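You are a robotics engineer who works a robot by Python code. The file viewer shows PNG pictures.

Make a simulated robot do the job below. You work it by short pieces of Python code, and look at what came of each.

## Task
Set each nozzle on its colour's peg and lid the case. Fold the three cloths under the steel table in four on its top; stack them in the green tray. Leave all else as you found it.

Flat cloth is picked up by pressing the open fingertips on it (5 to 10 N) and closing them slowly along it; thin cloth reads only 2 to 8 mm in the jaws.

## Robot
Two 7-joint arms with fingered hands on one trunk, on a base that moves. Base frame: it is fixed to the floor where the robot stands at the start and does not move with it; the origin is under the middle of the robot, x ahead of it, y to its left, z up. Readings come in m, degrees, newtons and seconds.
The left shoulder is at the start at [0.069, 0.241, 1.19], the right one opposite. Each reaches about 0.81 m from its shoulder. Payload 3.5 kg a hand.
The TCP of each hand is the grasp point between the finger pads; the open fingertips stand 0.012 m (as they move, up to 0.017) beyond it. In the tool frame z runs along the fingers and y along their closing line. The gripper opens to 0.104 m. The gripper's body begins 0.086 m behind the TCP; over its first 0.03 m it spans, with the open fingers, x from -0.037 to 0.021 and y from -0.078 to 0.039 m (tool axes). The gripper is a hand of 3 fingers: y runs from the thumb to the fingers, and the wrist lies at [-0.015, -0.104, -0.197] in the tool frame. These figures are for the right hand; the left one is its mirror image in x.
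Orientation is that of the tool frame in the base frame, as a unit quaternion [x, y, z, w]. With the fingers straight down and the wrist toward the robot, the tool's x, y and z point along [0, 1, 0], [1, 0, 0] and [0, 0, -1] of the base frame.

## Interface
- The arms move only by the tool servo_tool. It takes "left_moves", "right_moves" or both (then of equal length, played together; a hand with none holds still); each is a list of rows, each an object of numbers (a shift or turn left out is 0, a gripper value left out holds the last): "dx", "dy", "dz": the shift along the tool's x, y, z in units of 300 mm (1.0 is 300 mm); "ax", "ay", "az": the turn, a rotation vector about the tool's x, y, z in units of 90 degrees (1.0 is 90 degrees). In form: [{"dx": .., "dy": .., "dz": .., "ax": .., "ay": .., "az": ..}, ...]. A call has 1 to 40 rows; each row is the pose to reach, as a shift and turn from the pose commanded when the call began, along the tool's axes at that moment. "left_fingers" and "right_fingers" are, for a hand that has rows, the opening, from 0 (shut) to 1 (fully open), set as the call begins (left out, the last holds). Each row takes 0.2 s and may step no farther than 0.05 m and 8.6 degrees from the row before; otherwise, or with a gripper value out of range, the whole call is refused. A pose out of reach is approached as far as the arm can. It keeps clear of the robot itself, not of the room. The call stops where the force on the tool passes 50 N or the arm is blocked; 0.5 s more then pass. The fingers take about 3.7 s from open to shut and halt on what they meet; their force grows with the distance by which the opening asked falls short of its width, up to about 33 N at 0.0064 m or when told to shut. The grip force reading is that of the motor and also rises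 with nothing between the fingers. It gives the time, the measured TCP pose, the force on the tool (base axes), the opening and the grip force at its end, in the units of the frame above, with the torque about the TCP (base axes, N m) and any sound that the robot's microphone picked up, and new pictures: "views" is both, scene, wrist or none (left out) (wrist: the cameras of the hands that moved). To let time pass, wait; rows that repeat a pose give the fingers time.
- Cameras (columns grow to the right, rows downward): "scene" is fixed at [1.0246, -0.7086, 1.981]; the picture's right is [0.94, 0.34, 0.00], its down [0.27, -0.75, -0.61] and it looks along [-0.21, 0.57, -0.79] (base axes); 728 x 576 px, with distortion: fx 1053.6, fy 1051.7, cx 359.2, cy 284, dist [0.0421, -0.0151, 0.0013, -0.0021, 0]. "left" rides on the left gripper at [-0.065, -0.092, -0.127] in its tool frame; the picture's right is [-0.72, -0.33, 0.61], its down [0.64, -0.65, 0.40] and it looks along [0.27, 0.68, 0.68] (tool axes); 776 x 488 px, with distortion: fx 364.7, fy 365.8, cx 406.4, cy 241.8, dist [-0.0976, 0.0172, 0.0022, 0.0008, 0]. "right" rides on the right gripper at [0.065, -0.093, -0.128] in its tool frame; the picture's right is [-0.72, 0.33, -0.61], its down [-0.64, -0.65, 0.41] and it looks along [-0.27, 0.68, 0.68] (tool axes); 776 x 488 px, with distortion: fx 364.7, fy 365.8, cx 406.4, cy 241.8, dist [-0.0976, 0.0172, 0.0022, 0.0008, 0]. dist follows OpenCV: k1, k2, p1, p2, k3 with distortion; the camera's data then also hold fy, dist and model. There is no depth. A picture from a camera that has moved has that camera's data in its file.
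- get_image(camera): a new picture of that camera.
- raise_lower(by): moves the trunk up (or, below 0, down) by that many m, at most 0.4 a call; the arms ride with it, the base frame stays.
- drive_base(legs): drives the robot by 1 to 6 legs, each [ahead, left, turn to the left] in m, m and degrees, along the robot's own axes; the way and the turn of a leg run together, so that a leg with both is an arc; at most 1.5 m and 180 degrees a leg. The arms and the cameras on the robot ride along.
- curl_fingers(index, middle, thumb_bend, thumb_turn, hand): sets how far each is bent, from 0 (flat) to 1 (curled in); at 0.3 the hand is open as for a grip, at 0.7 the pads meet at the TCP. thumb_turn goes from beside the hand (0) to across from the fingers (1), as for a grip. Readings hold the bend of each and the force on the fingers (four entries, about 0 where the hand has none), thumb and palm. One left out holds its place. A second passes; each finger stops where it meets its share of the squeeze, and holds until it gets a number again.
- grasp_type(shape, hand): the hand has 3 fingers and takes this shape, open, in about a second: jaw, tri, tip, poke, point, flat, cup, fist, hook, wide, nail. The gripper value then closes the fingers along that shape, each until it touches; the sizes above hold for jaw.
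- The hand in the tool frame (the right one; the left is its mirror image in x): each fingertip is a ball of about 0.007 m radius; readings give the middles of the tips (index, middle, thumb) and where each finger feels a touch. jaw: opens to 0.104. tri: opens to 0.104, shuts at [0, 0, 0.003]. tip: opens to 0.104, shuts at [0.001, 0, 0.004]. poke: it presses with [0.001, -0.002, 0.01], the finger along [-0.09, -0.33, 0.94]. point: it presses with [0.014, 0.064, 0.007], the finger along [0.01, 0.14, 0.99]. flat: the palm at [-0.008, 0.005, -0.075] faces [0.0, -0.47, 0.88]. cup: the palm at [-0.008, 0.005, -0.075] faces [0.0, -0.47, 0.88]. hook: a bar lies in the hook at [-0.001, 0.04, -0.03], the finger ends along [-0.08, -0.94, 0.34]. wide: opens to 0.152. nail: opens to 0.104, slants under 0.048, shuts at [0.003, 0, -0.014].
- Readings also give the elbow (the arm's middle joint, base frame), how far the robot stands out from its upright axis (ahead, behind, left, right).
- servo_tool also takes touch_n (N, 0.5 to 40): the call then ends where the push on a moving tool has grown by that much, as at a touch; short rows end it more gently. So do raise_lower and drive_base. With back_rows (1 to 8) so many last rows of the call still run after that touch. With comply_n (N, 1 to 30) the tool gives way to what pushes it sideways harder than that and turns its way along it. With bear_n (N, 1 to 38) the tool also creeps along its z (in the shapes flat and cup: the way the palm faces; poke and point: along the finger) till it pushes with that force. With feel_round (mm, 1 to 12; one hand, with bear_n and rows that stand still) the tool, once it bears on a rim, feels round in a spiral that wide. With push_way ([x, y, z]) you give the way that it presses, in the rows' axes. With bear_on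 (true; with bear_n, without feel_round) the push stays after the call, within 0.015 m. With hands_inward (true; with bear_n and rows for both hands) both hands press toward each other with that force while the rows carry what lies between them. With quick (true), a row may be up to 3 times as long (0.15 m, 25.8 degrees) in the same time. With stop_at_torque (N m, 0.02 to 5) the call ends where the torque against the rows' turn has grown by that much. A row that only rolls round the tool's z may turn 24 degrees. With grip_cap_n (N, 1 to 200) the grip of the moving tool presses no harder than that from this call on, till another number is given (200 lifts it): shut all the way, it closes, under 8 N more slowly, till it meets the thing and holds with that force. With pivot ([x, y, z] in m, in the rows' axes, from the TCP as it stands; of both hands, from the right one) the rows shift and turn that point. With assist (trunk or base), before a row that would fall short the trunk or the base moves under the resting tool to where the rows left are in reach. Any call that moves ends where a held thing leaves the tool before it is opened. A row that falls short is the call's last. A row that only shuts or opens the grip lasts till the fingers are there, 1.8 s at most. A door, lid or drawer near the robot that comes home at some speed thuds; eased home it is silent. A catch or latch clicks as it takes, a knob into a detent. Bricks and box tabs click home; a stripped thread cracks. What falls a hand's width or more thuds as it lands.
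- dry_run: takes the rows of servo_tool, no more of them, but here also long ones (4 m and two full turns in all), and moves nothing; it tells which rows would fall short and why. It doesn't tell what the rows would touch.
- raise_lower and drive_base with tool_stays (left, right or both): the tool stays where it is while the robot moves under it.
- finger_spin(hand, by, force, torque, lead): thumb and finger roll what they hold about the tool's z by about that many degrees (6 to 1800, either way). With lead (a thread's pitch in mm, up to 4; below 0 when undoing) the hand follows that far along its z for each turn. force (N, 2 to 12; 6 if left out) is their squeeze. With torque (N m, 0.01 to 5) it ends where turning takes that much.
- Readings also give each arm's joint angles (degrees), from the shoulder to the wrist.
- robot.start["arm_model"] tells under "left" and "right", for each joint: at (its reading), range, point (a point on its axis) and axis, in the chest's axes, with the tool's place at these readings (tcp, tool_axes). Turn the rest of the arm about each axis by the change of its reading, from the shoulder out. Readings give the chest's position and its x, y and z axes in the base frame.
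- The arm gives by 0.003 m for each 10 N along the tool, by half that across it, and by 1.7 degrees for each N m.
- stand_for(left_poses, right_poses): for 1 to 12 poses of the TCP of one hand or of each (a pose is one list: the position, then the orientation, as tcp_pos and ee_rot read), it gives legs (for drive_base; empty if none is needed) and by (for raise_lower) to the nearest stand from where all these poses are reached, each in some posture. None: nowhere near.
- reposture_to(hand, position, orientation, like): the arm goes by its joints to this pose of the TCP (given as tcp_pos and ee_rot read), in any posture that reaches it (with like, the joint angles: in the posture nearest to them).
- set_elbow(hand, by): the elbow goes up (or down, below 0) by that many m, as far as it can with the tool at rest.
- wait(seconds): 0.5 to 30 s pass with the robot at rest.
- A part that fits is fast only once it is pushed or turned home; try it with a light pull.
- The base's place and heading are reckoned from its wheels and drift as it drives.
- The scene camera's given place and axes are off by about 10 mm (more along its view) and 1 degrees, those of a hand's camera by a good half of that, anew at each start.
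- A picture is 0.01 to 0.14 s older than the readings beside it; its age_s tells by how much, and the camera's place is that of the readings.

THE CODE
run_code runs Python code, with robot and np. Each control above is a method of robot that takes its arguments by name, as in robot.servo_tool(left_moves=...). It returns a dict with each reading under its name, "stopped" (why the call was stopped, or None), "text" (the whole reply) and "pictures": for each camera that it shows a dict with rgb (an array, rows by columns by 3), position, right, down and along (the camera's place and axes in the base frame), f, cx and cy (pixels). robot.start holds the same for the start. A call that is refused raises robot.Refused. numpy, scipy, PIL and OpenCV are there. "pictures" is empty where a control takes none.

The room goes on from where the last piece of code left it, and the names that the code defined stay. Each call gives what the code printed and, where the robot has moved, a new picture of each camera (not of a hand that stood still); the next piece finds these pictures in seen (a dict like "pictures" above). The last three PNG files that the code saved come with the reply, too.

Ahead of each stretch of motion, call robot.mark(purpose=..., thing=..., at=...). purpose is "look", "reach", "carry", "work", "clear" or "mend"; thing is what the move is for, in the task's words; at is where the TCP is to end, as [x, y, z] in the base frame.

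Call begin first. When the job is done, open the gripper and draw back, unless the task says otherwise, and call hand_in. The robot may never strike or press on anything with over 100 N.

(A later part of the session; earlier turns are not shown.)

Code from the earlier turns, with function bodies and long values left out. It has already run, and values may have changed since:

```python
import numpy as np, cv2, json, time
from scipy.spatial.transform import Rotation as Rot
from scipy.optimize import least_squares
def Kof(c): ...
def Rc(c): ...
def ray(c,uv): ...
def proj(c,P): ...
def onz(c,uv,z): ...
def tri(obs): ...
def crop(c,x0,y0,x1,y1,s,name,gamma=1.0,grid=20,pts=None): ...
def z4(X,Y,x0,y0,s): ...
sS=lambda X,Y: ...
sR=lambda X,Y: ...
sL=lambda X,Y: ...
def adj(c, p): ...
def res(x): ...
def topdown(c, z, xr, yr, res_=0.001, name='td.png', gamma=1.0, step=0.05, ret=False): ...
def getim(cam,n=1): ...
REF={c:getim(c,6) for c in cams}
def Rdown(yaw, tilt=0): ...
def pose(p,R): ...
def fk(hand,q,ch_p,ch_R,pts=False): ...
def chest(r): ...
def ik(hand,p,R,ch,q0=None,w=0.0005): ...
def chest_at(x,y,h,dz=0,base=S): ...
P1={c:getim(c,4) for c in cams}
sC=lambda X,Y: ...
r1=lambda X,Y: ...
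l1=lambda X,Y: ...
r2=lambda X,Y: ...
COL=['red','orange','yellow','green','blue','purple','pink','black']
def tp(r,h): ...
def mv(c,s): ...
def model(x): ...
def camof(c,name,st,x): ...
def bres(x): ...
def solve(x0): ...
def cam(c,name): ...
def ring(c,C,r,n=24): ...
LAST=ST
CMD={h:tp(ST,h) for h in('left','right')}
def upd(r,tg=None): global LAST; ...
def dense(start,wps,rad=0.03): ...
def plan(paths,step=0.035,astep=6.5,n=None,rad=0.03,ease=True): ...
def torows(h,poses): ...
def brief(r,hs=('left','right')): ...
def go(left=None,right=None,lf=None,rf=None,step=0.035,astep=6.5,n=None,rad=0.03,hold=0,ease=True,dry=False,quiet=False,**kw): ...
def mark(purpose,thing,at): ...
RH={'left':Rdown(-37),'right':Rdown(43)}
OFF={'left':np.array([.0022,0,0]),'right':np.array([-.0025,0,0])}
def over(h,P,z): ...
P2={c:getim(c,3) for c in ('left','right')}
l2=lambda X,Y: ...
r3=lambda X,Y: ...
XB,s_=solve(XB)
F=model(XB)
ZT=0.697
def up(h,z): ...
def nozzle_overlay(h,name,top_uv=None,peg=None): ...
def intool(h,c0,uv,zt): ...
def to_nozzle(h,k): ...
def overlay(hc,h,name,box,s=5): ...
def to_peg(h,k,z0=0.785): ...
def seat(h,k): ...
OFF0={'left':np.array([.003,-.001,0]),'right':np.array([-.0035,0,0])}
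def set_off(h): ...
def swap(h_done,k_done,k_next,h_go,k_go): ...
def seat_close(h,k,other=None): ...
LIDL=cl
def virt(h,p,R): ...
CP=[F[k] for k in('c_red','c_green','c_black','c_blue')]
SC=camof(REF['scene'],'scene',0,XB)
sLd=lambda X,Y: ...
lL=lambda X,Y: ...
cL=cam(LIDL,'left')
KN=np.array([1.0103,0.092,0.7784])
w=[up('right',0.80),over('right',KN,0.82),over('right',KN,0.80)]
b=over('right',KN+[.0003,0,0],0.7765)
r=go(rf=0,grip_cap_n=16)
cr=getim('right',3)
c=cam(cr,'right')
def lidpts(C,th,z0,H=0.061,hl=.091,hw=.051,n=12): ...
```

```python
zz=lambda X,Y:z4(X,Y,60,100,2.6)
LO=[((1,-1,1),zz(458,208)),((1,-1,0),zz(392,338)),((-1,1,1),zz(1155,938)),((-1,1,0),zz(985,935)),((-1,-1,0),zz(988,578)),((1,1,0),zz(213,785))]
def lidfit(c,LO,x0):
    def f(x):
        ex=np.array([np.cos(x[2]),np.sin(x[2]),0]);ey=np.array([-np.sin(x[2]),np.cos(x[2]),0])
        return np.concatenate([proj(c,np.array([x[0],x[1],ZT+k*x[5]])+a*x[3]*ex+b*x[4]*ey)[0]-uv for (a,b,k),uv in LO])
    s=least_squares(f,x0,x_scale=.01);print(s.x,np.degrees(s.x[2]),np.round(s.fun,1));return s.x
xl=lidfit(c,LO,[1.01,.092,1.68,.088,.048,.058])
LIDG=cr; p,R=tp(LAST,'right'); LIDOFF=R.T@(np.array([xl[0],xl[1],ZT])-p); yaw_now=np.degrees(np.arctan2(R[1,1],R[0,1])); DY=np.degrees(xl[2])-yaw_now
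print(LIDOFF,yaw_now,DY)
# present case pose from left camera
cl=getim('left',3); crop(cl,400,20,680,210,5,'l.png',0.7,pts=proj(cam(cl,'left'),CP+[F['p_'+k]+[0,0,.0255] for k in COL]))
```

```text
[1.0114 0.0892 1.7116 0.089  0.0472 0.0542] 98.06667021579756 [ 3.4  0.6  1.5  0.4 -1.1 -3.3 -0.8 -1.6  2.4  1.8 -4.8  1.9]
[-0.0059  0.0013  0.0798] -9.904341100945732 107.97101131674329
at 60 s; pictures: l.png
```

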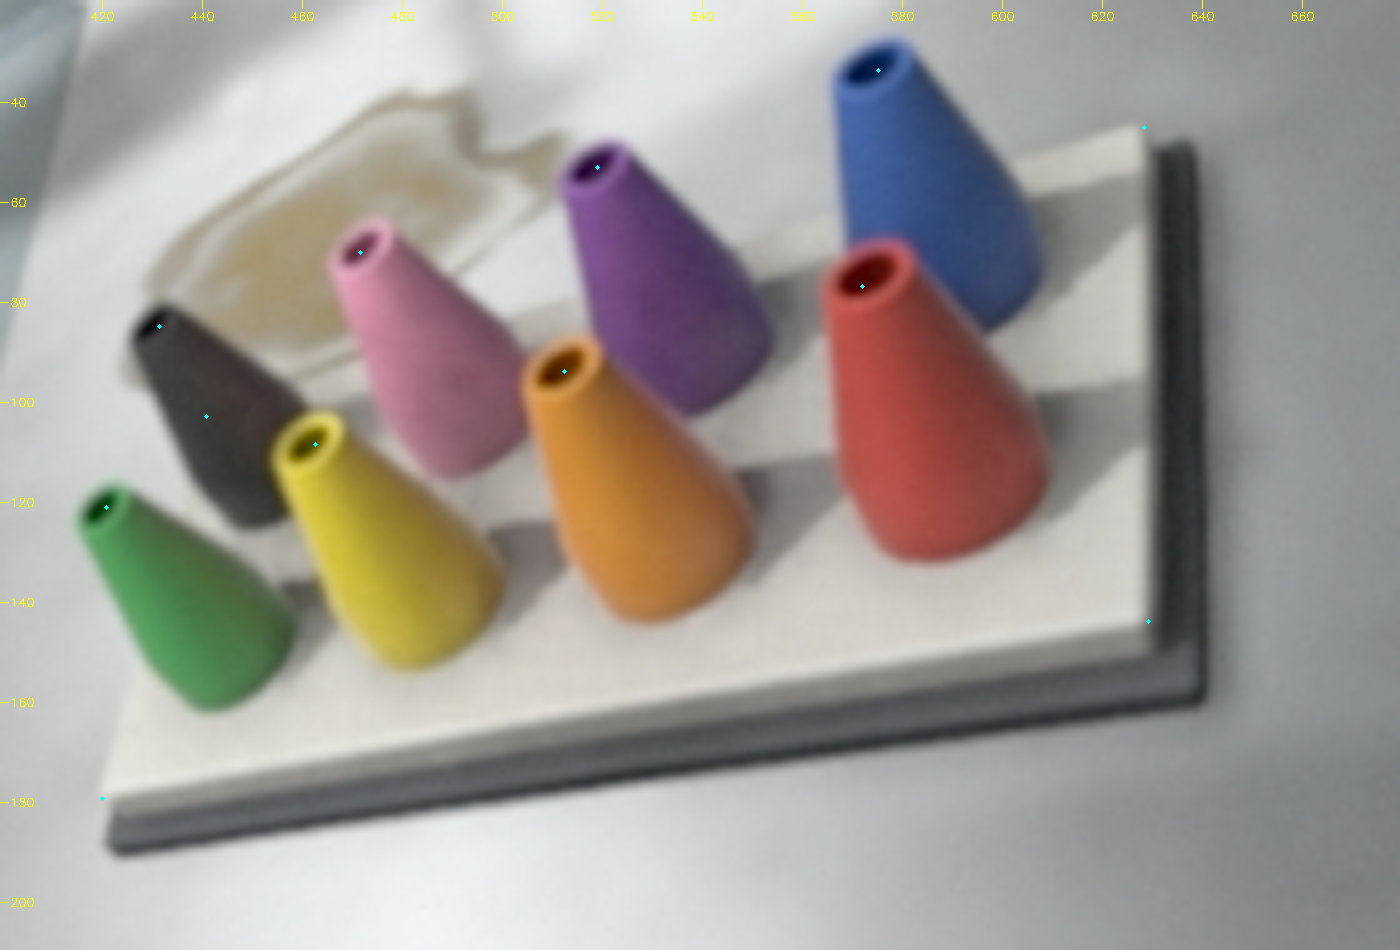

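```python
CC=np.r_[XB[21:23],0]+[.0005,0,0]; CTH=np.degrees(XB[23])
LIDOFF=np.array([-.0045,0,.0798]); DY=107.5
def lid_at(zb,dC=(0,0),dth=0):
    R=Rdown(CTH+dth+180-DY); return (np.array([CC[0]+dC[0],CC[1]+dC[1],zb])-R@LIDOFF,R)
w=[up('right',0.852),(lid_at(0.775)),lid_at(0.765)]
go(right=w,dry=True)
mark('carry','lid',w[-1][0])
r=go(right=w,rad=0.025,astep=5.5)
cr=getim('right',3);cl=getim('left',3)
```

```text
dry 18 every row is in reach
right fingertips at the last pose, as now bent (base frame): [[0.767, 0.252, 0.841], [0.785, 0.249, 0.841], [0.765, 0.218, 0.842]]
t 64.9 stopped: None
  right tcp [0.7707, 0.2375, 0.8446] F [0.5, -0.4, -1.3] gap 0.0171 grip 15.9 ff [12.3, 5.3, 0.1, 0.0, 15.5, 0.1] q [ 45.  17. -54. 104.  50. -74. -13.]
   ['right_touch: [[0.0032, 0.0104, 0.0054], [-0.0095, 0.0114, 0.0043], [-0.0008, -0.0156, 0.0044]]', "right joints allow a turn about the tool's z of: [100.0, -160.0]"]
at 65 s; pictures: scene, right
```

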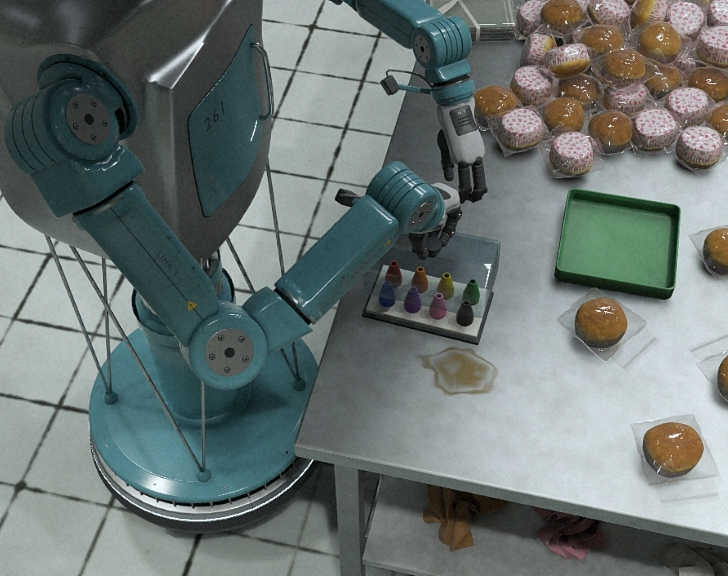

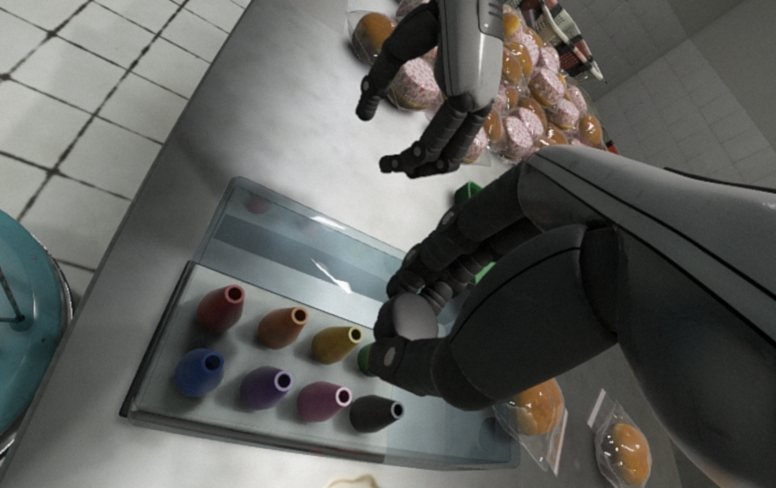

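```python
cs=getim('scene',3); LP=lidpts(CC,np.radians(CTH),0.765,H=.060)
crop(cl,330,0,680,210,4,'l.png',0.7,pts=proj(cam(cl,'left'),LP))
crop(cr,90,150,560,488,3,'r.png',0.7,pts=proj(cam(cr,'right'),LP))
crop(cs,345,205,525,355,7,'s.png',0.7,pts=proj(SC,LP))
```

```text
at 65 s; pictures: l.png, r.png, s.png
```

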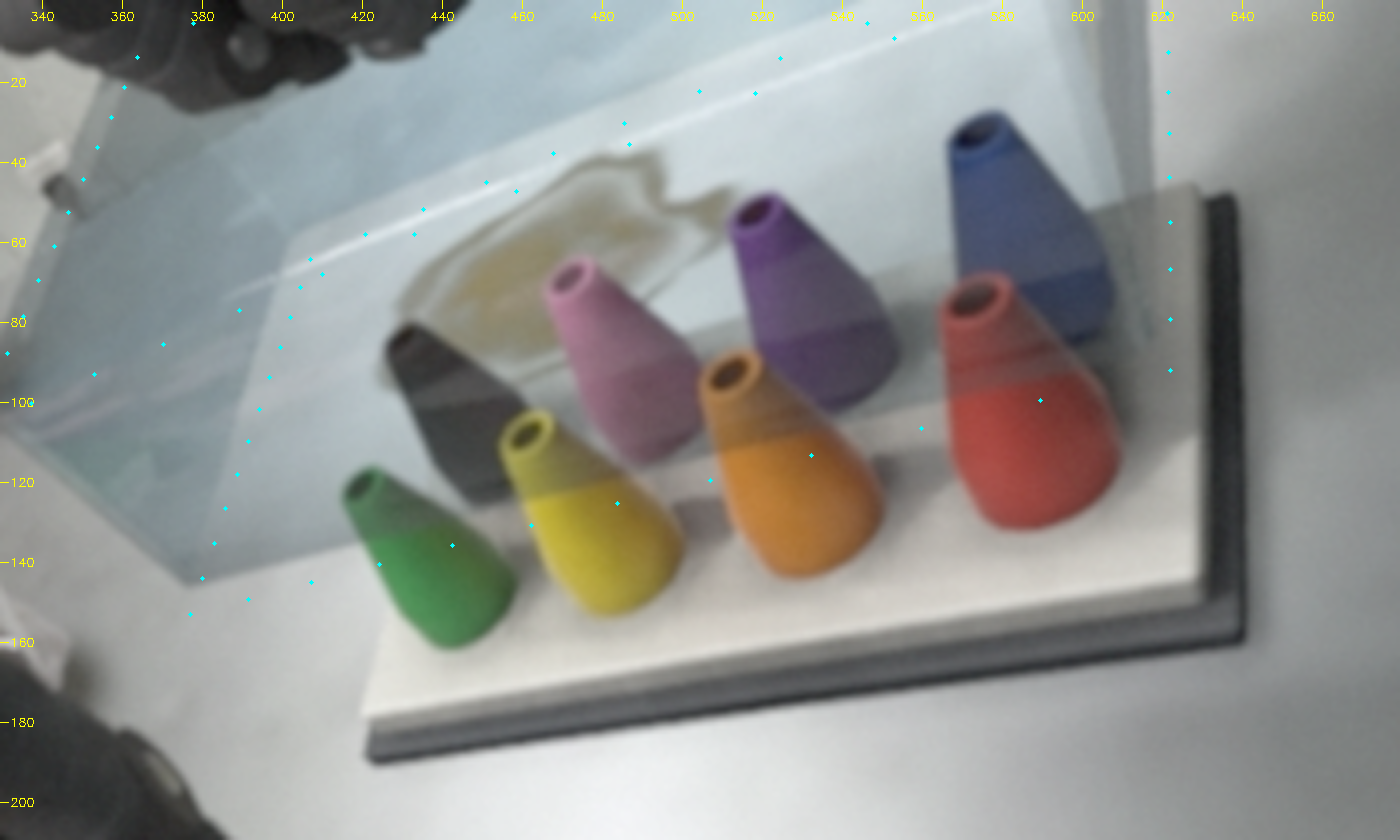

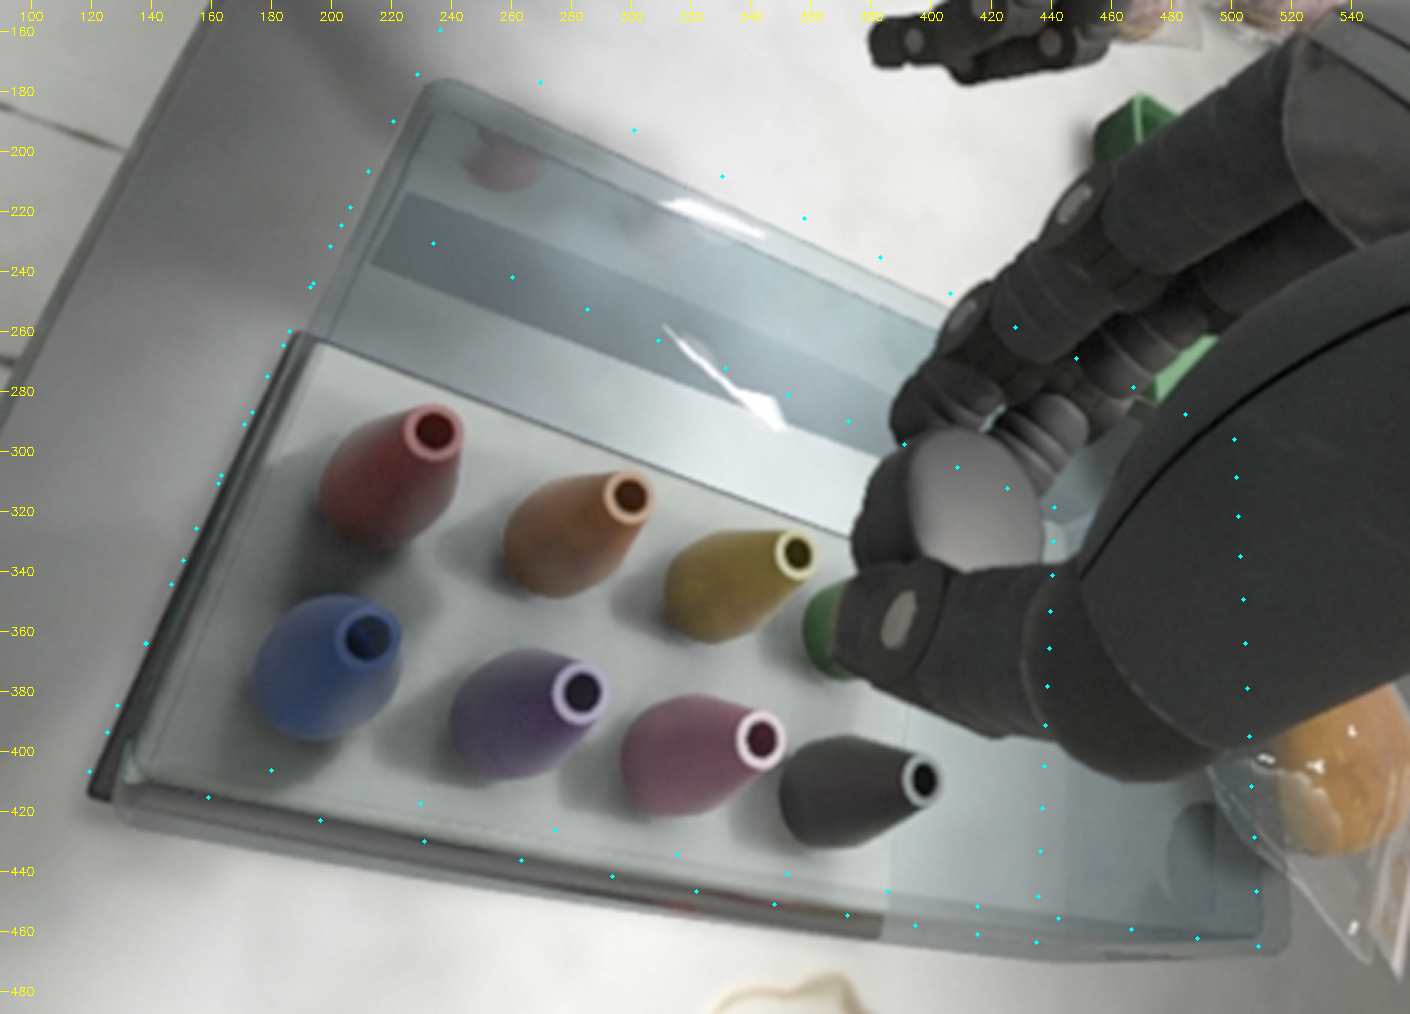

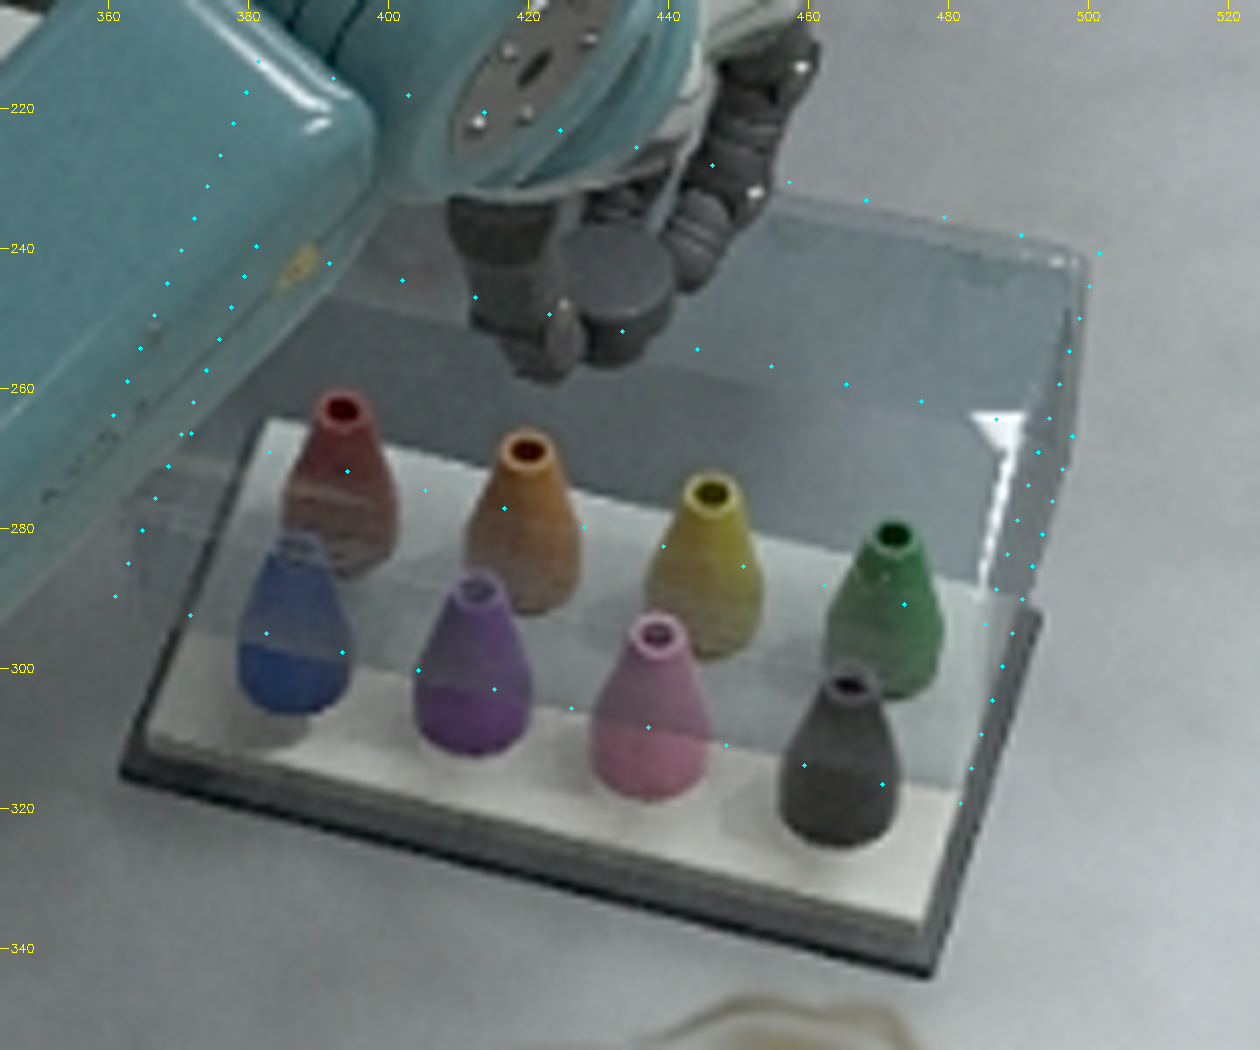

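```python
zl=lambda X,Y:z4(X,Y,330,0,4); zr=lambda X,Y:z4(X,Y,90,150,3); zs=lambda X,Y:z4(X,Y,345,205,7)
CLc,CRc=cam(cl,'left'),cam(cr,'right')
# corner: (a,b,k,inner)
def cpt(x,a,b,k,inner):
    hl,hw,H,t=x[6:10]
    if inner: hl-=t;hw-=t;H-=t
    R=Rot.from_rotvec([x[3],x[4],0]).as_matrix()@Rot.from_euler('z',x[5]).as_matrix()
    return x[:3]+R@np.array([a*hl,b*hw,k*H])
def lidfit6(PT,ED,x0,knob=None):
    def f(x):
        r=[]
        for c,cn,uv,sg in PT: r+=list((proj(c,cpt(x,*cn))[0]-uv)/sg)
        for c,c1,c2,uv,sg in ED:
            o,d=ray(c,uv);A,B=cpt(x,*c1),cpt(x,*c2);n=np.cross(A-o,B-o);n/=np.linalg.norm(n);r.append(n@d*c['f']/sg)
        r+=list((x[6:10]-[.091,.051,.060,.003])/[.001,.001,.002,.0005])
        for c,uv in knob or []:
            R=Rot.from_rotvec([x[3],x[4],0]).as_matrix(); r+=list((proj(c,x[:3]+R@[0,0,.0814])[0]-uv)/1.)
        return np.array(r)
    s=least_squares(f,x0,x_scale=.01);print(s.x[:3],np.degrees(s.x[3:6]),s.x[6:],np.round(s.fun,1));return s.x
PT=[(CLc,(1,1,0,0),zl(186,588),1.5),(CLc,(1,-1,0,1),zl(290,237),1.5),(CRc,(-1,1,1,1),zr(438,105),2),(CRc,(-1,1,0,1),zr(370,263),1),(CRc,(1,-1,1,1),zr(1264,938),2)]
ED=[(CLc,(1,1,0,0),(-1,1,0,0),zl(350,547),1),(CLc,(1,1,0,0),(-1,1,0,0),zl(900,418),1),(CLc,(1,1,0,0),(-1,1,0,0),zl(1050,377),1),
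(CLc,(1,-1,0,1),(-1,-1,0,1),zl(560,132),1),(CLc,(1,-1,0,1),(-1,-1,0,1),zl(860,12),1),(CLc,(1,-1,0,1),(1,1,0,1),zl(222,470),1),
(CRc,(1,1,0,1),(-1,1,0,1),zr(870,457),1),
(SC,(1,-1,0,0),(-1,-1,0,0),zs(320,658),.5),(SC,(1,-1,0,0),(-1,-1,0,0),zs(690,737),.5),(SC,(1,-1,0,0),(-1,-1,0,0),zs(930,787),.5),
(SC,(1,1,1,0),(-1,1,1,0),zs(790,192),1),(SC,(1,1,1,0),(-1,1,1,0),zs(1060,243),1),(SC,(1,1,1,0),(1,-1,1,0),zs(1088,300),1)]
xl=lidfit6(PT,ED,np.array([.775,.236,.765,0,0,.05,.091,.051,.06,.003]),[(SC,zs(612,270)),(CRc,zr(976,508))])
print(CC,CTH)
```

```text
[0.7784 0.2323 0.767 ] [-1.6814 -2.1886  3.2657] [0.09   0.0505 0.0589 0.003 ] [-1.7  0.5  0.4  0.2  1.  -0.6 -1.   0.4 -0.4 -0.5  0.1  0.5 -1.   0.7  0.  -0.   0.  -0.2 -0.1  0.3 -0.1  0.3 -0.5 -1.  -0.5 -0.5  0.   0.6 -0.6 -0.1  0.6]
[0.7746 0.2364 0.    ] 2.824420870875017
at 65 s; pictures: none, as the robot has not moved
```

```python
def lid_goal(x,zb):
    p,R=tp(LAST,'right'); RL=Rot.from_rotvec([x[3],x[4],0]).as_matrix()@Rot.from_euler('z',x[5]).as_matrix()
    T=Rot.from_euler('z',CTH,degrees=True).as_matrix()@RL.T
    return (np.array([CC[0],CC[1],zb])+T@(p-x[:3]),T@R)
w=[lid_goal(xl,0.755),lid_goal(xl,0.719)]
mark('carry','lid',w[-1][0])
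r=go(right=w,step=0.012,rad=0.008)
cr=getim('right',3);cl=getim('left',3);cs=getim('scene',3); LP=lidpts(CC,np.radians(CTH),0.719,H=.059,hl=.09,hw=.0505)
crop(cl,350,0,680,220,4,'l.png',0.7,pts=proj(cam(cl,'left'),LP))
crop(cr,90,150,560,488,3,'r.png',0.7,pts=proj(cam(cr,'right'),LP))
crop(cs,345,225,525,355,7,'s.png',0.7,pts=proj(SC,LP))
```

```text
t 66.6 stopped: None
  right tcp [0.7703, 0.2393, 0.7962] F [0.6, -0.4, -1.2] gap 0.0171 grip 15.7 ff [13.5, 4.6, 0.0, 0.0, 15.8, 0.0] q [ 41.  16. -55.  97.  51. -67. -18.]
   ['right_touch: [[0.004, 0.0094, 0.0044], [-0.0086, 0.0111, 0.0035], [0.0004, -0.0147, 0.0036]]', "right joints allow a turn about the tool's z of: [90.0, -120.0]"]
at 67 s; pictures: scene, right, l.png, r.png, s.png
```

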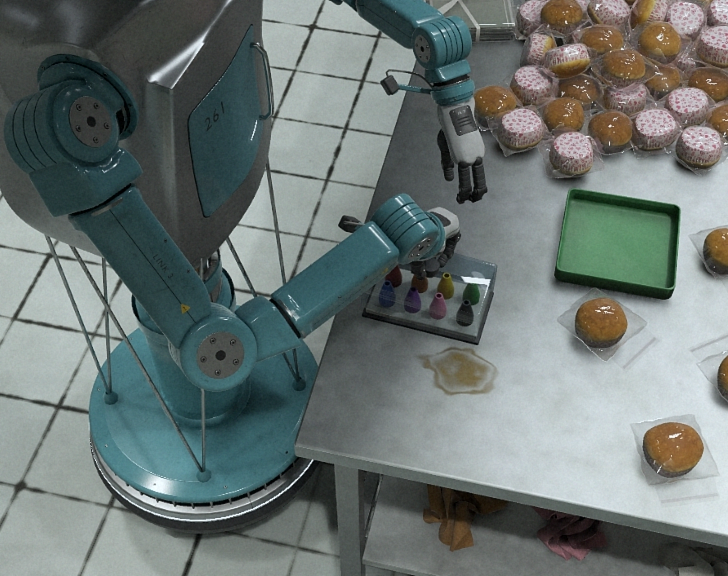

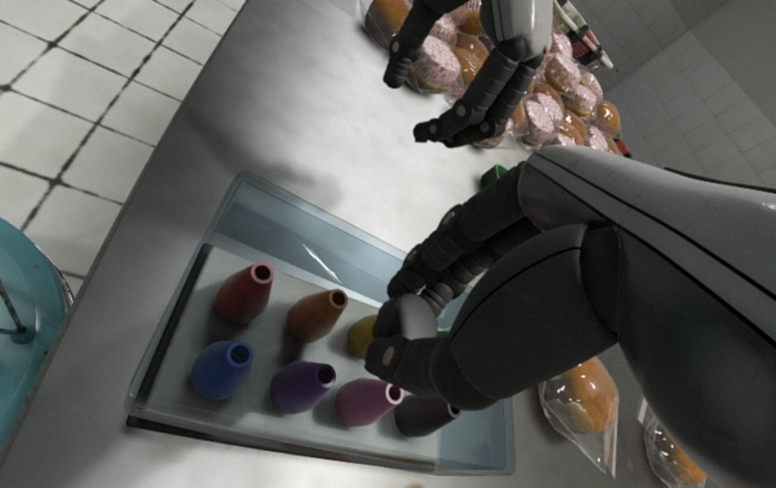

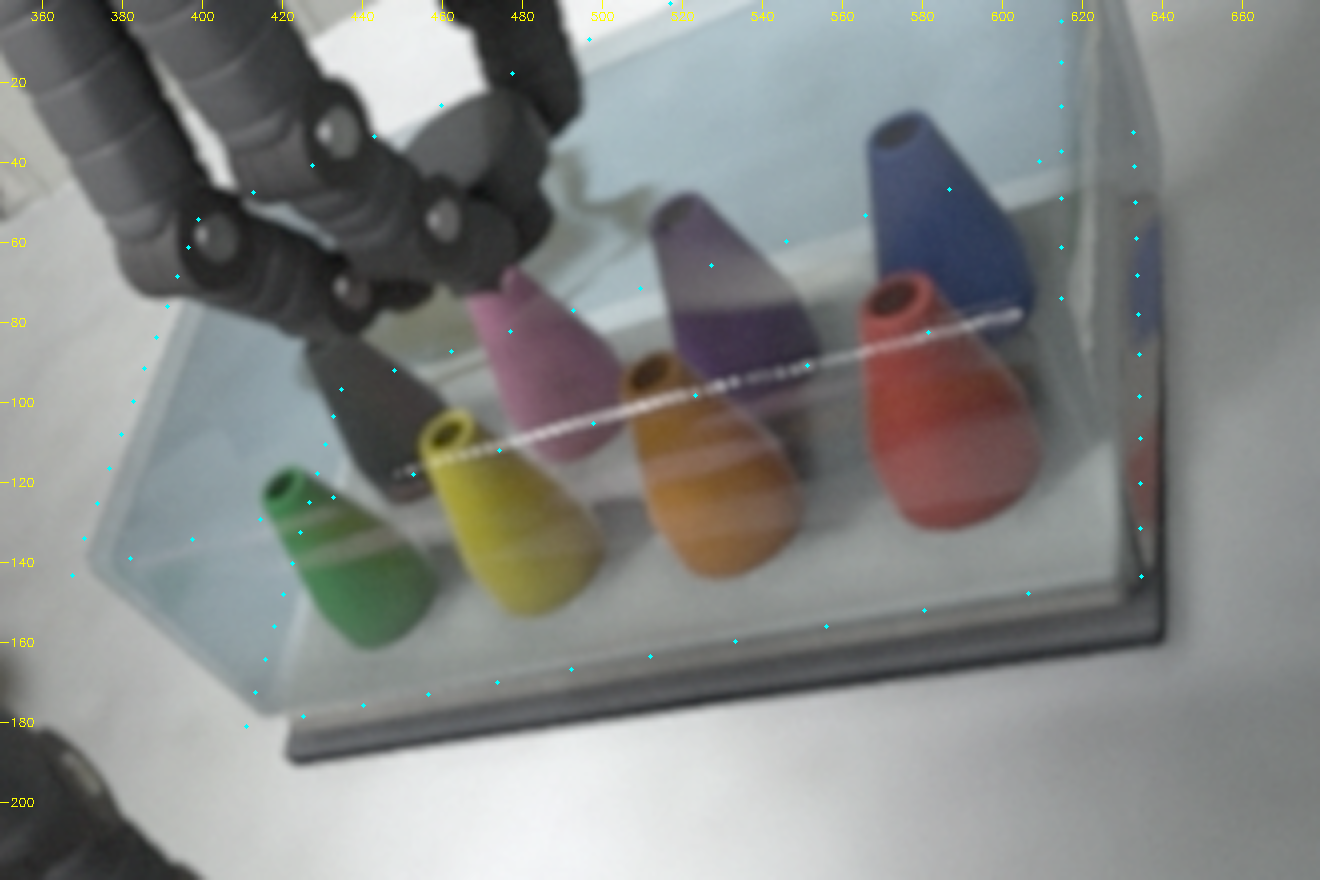

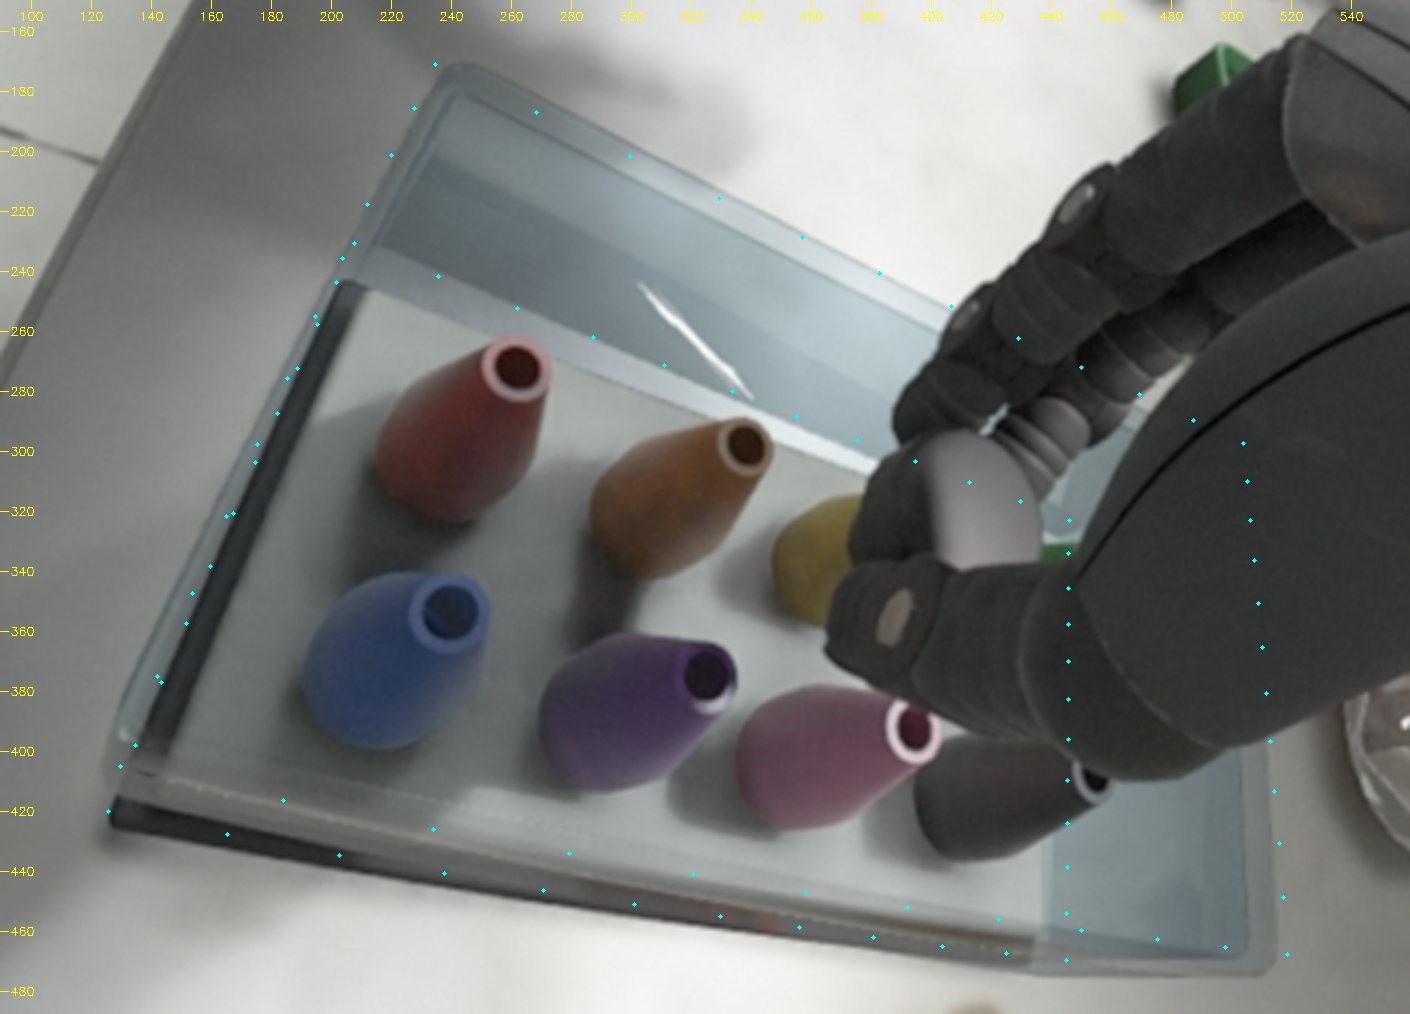

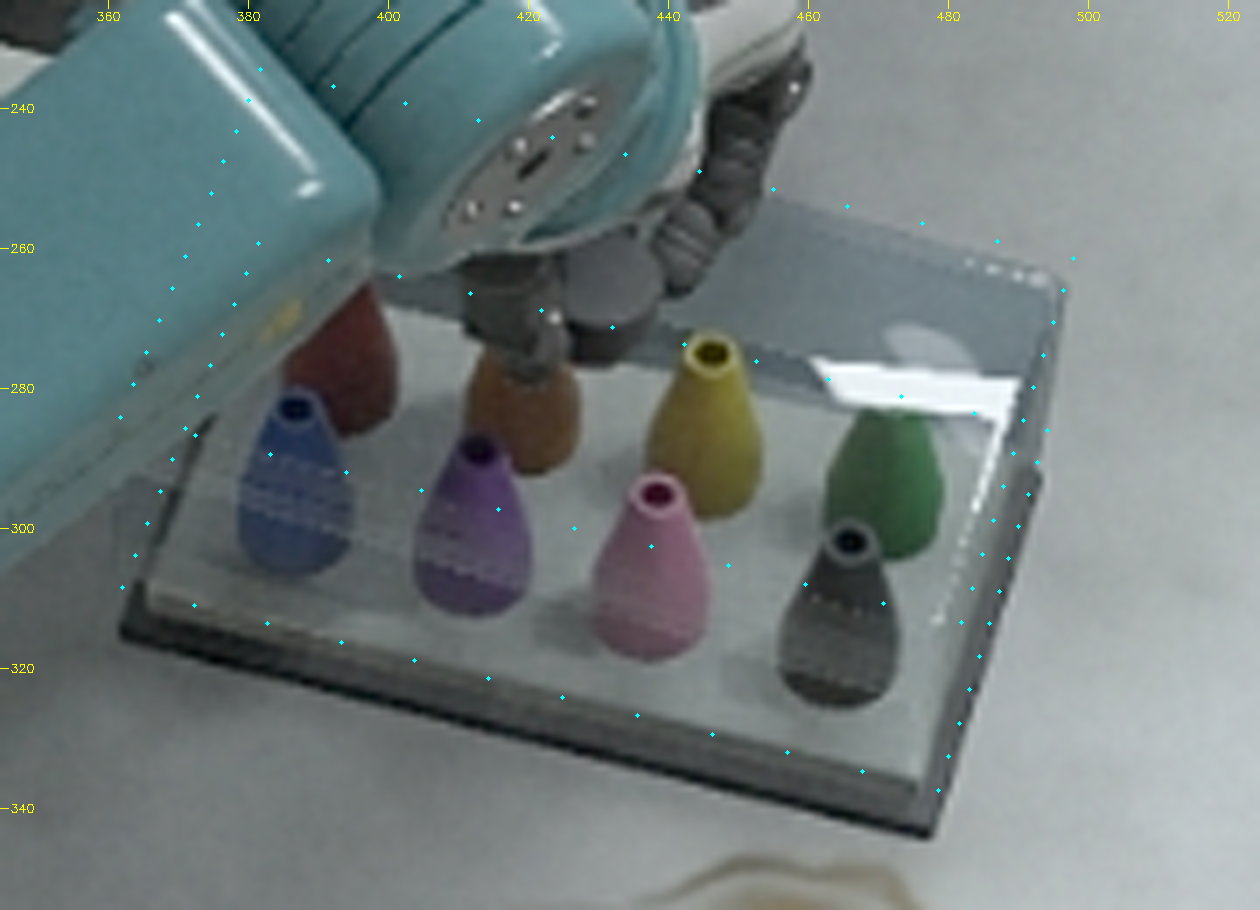

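```python
zl=lambda X,Y:z4(X,Y,350,0,4); zs=lambda X,Y:z4(X,Y,345,225,7)
CLc,CRc=cam(cl,'left'),cam(cr,'right')
PT=[(CLc,(1,1,0,0),zl(262,717),1.5),(CLc,(1,1,1,1),zl(122,562),1.5),(CRc,(-1,1,1,1),zr(455,90),2),(CRc,(-1,1,0,1),zr(380,245),1),(CRc,(1,-1,1,1),zr(1250,957),2)]
ED=[(CLc,(1,-1,0,1),(-1,-1,0,1),zl(1060,171),1),(CLc,(1,-1,0,1),(-1,-1,0,1),zl(960,200),1),(CLc,(1,-1,0,1),(-1,-1,0,1),zl(610,301),1),
(CLc,(-1,-1,0,0),(-1,1,0,0),zl(1163,170),1.5),
(CRc,(1,1,0,1),(-1,1,0,1),zr(865,458),1),(CRc,(1,1,0,1),(-1,1,0,1),zr(690,383),1),
(SC,(1,1,1,0),(-1,1,1,0),zs(790,198),1),(SC,(1,1,1,0),(-1,1,1,0),zs(1030,259),1),(SC,(1,1,1,0),(1,-1,1,0),zs(1065,310),1)]
xl=lidfit6(PT,ED,np.array([.775,.236,.719,0,0,.05,.091,.051,.06,.003]),[(SC,zs(610,280)),(CRc,zr(972,508))])
def lidpts6(x,n=12):
    out=[];cs_=[(1,1),(1,-1),(-1,-1),(-1,1)]
    for k,inn in((0,0),(0,1),(1,1)):
        for (a,b),(a2,b2) in zip(cs_,cs_[1:]+cs_[:1]):
            for t in np.linspace(0,1,n): out.append(cpt(x,a+(a2-a)*t,b+(b2-b)*t,k,inn))
    return np.array(out)
cl2=getim('left',6)
crop(cl2,390,30,660,200,5.5,'l.png',0.8,pts=proj(CLc,lidpts6(xl,6)))
crop(cr,90,150,560,488,3,'r.png',0.7,pts=proj(CRc,lidpts6(xl,6)))
print(LAST['right_ee_rot'],Rot.from_matrix(tp(LAST,'right')[1]@CMD['right'][1].T).as_rotvec()*57.3)
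```

```text
[0.773  0.2361 0.7186] [-0.2108  0.8238  0.4292] [0.0899 0.0514 0.0584 0.0034] [-1.6  0.3 -2.5  0.4  1.  -0.8 -1.   0.2 -1.7  0.4  0.1  0.1 -0.6 -1.2  0.7  0.4  0.   0.8 -0.4 -1.1  0.4 -0.8  0.8 -1.  -1.5 -0.  -0. ]
[0.132, 0.991, 0.012, -0.019] [ 0.0805 -0.1    -0.0319]
at 67 s; pictures: l.png, r.png
```

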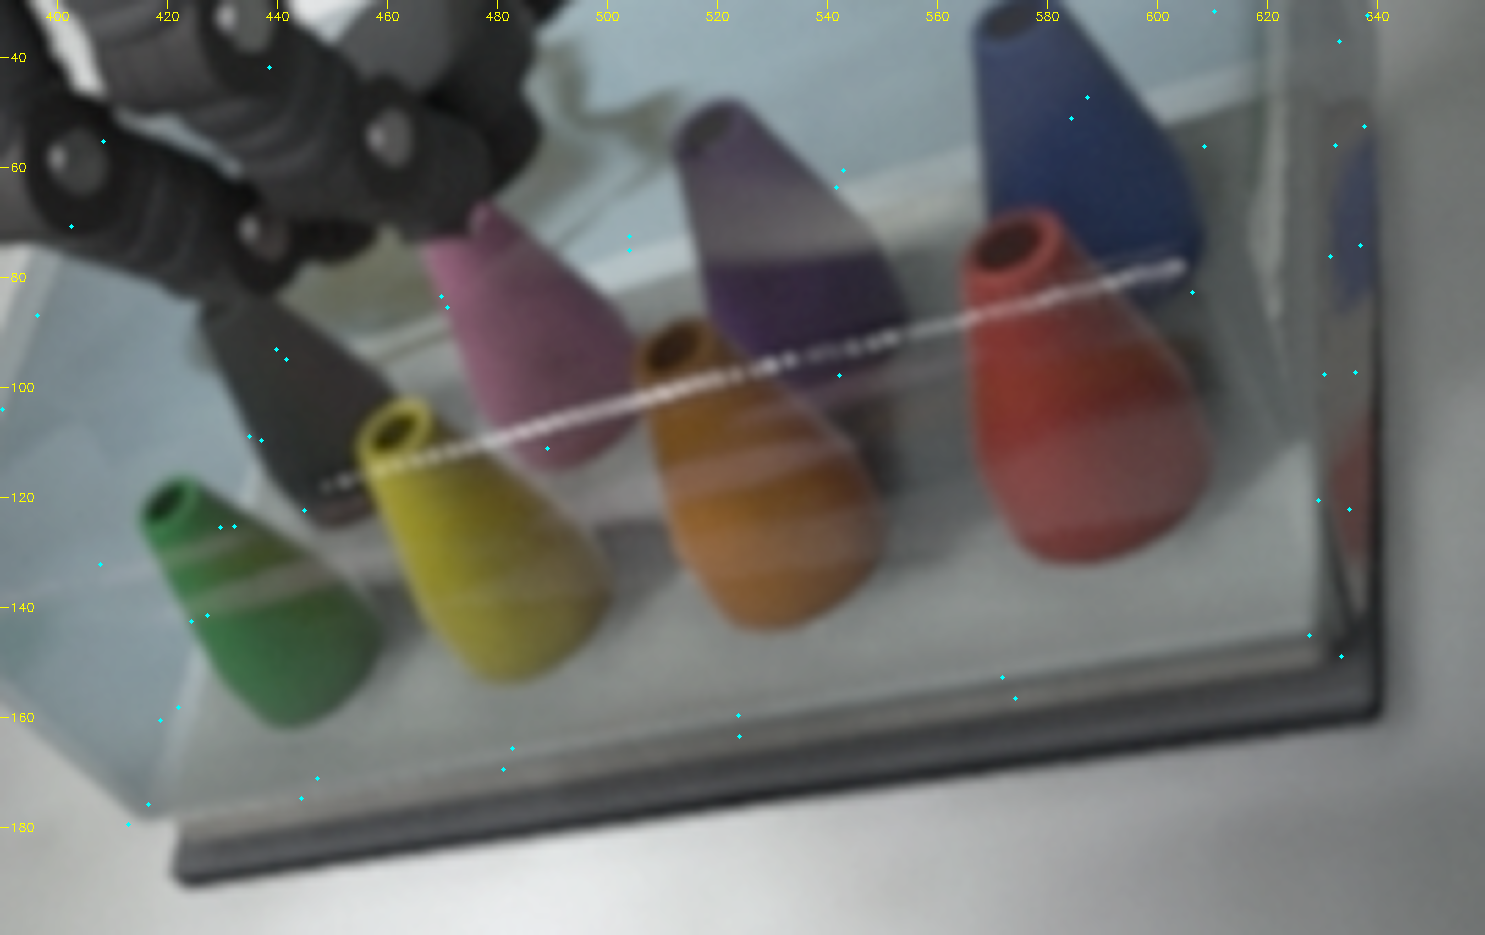

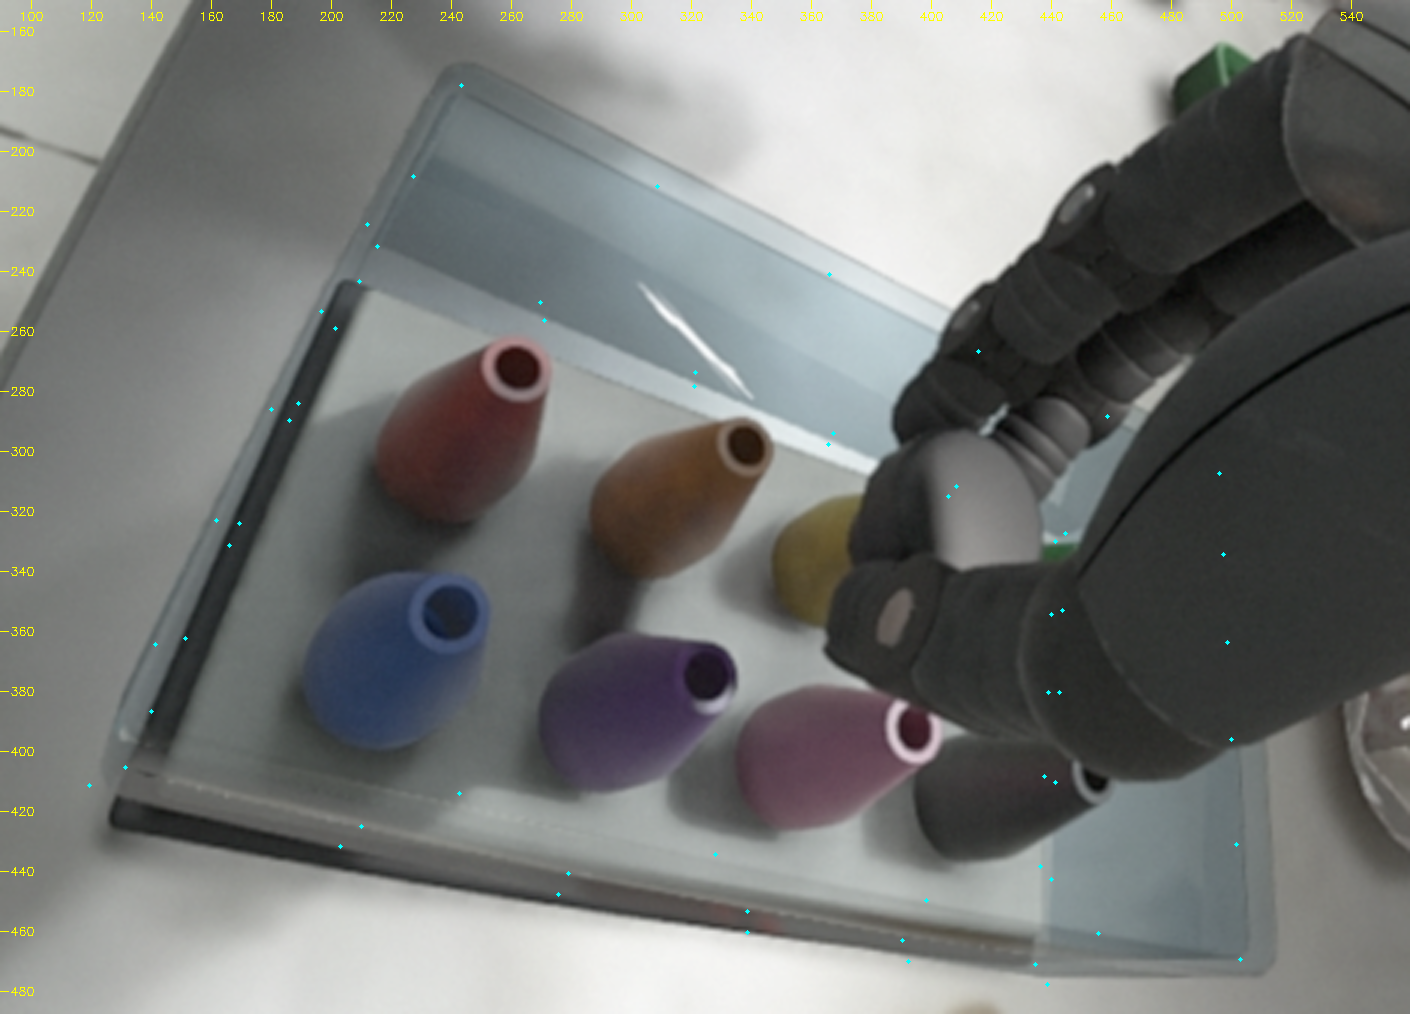

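```python
w=[lid_goal(xl,0.7175),lid_goal(xl,0.702)]
mark('carry','lid',w[-1][0])
r=go(right=w,step=0.004,astep=1.3,rad=0.0005,touch_n=5)
print('lid bottom z',r['right_tcp_pos'][2]-(w[-1][0][2]-0.702),r['right_ft_torque'])
cr=getim('right',3);cl=getim('left',4);cs=getim('scene',3)
crop(cl,350,0,680,220,4,'l.png',0.7)
crop(cs,345,225,525,355,7,'s.png',0.7)
```

```text
t 68.8 stopped: stopped in row 8 (right hand): the force on the tool changed by as much as was asked; the commanded pose now lies on the row's line, as far along as the tool got
  right tcp [0.7714, 0.2395, 0.7835] F [0.7, -0.5, 1.2] gap 0.0171 grip 16.2 ff [12.2, 4.5, 0.0, 0.0, 16.2, 0.0] q [ 41.  16. -56.  95.  52. -65. -23.]
   ['right_touch: [[0.0045, 0.0105, 0.0039], [-0.0095, 0.0108, 0.0045], [-0.0016, -0.0149, 0.0037]]', "right joints allow a turn about the tool's z of: [90.0, -110.0]", "stopped in row 8 (right hand): the force on the tool changed by as much as was asked; the commanded pose now lies on the row's line, as far along as the tool got"]
lid bottom z 0.7059837689093037 [-0.02, 0.0, -0.03]
at 69 s; pictures: scene, right, l.png, s.png
```

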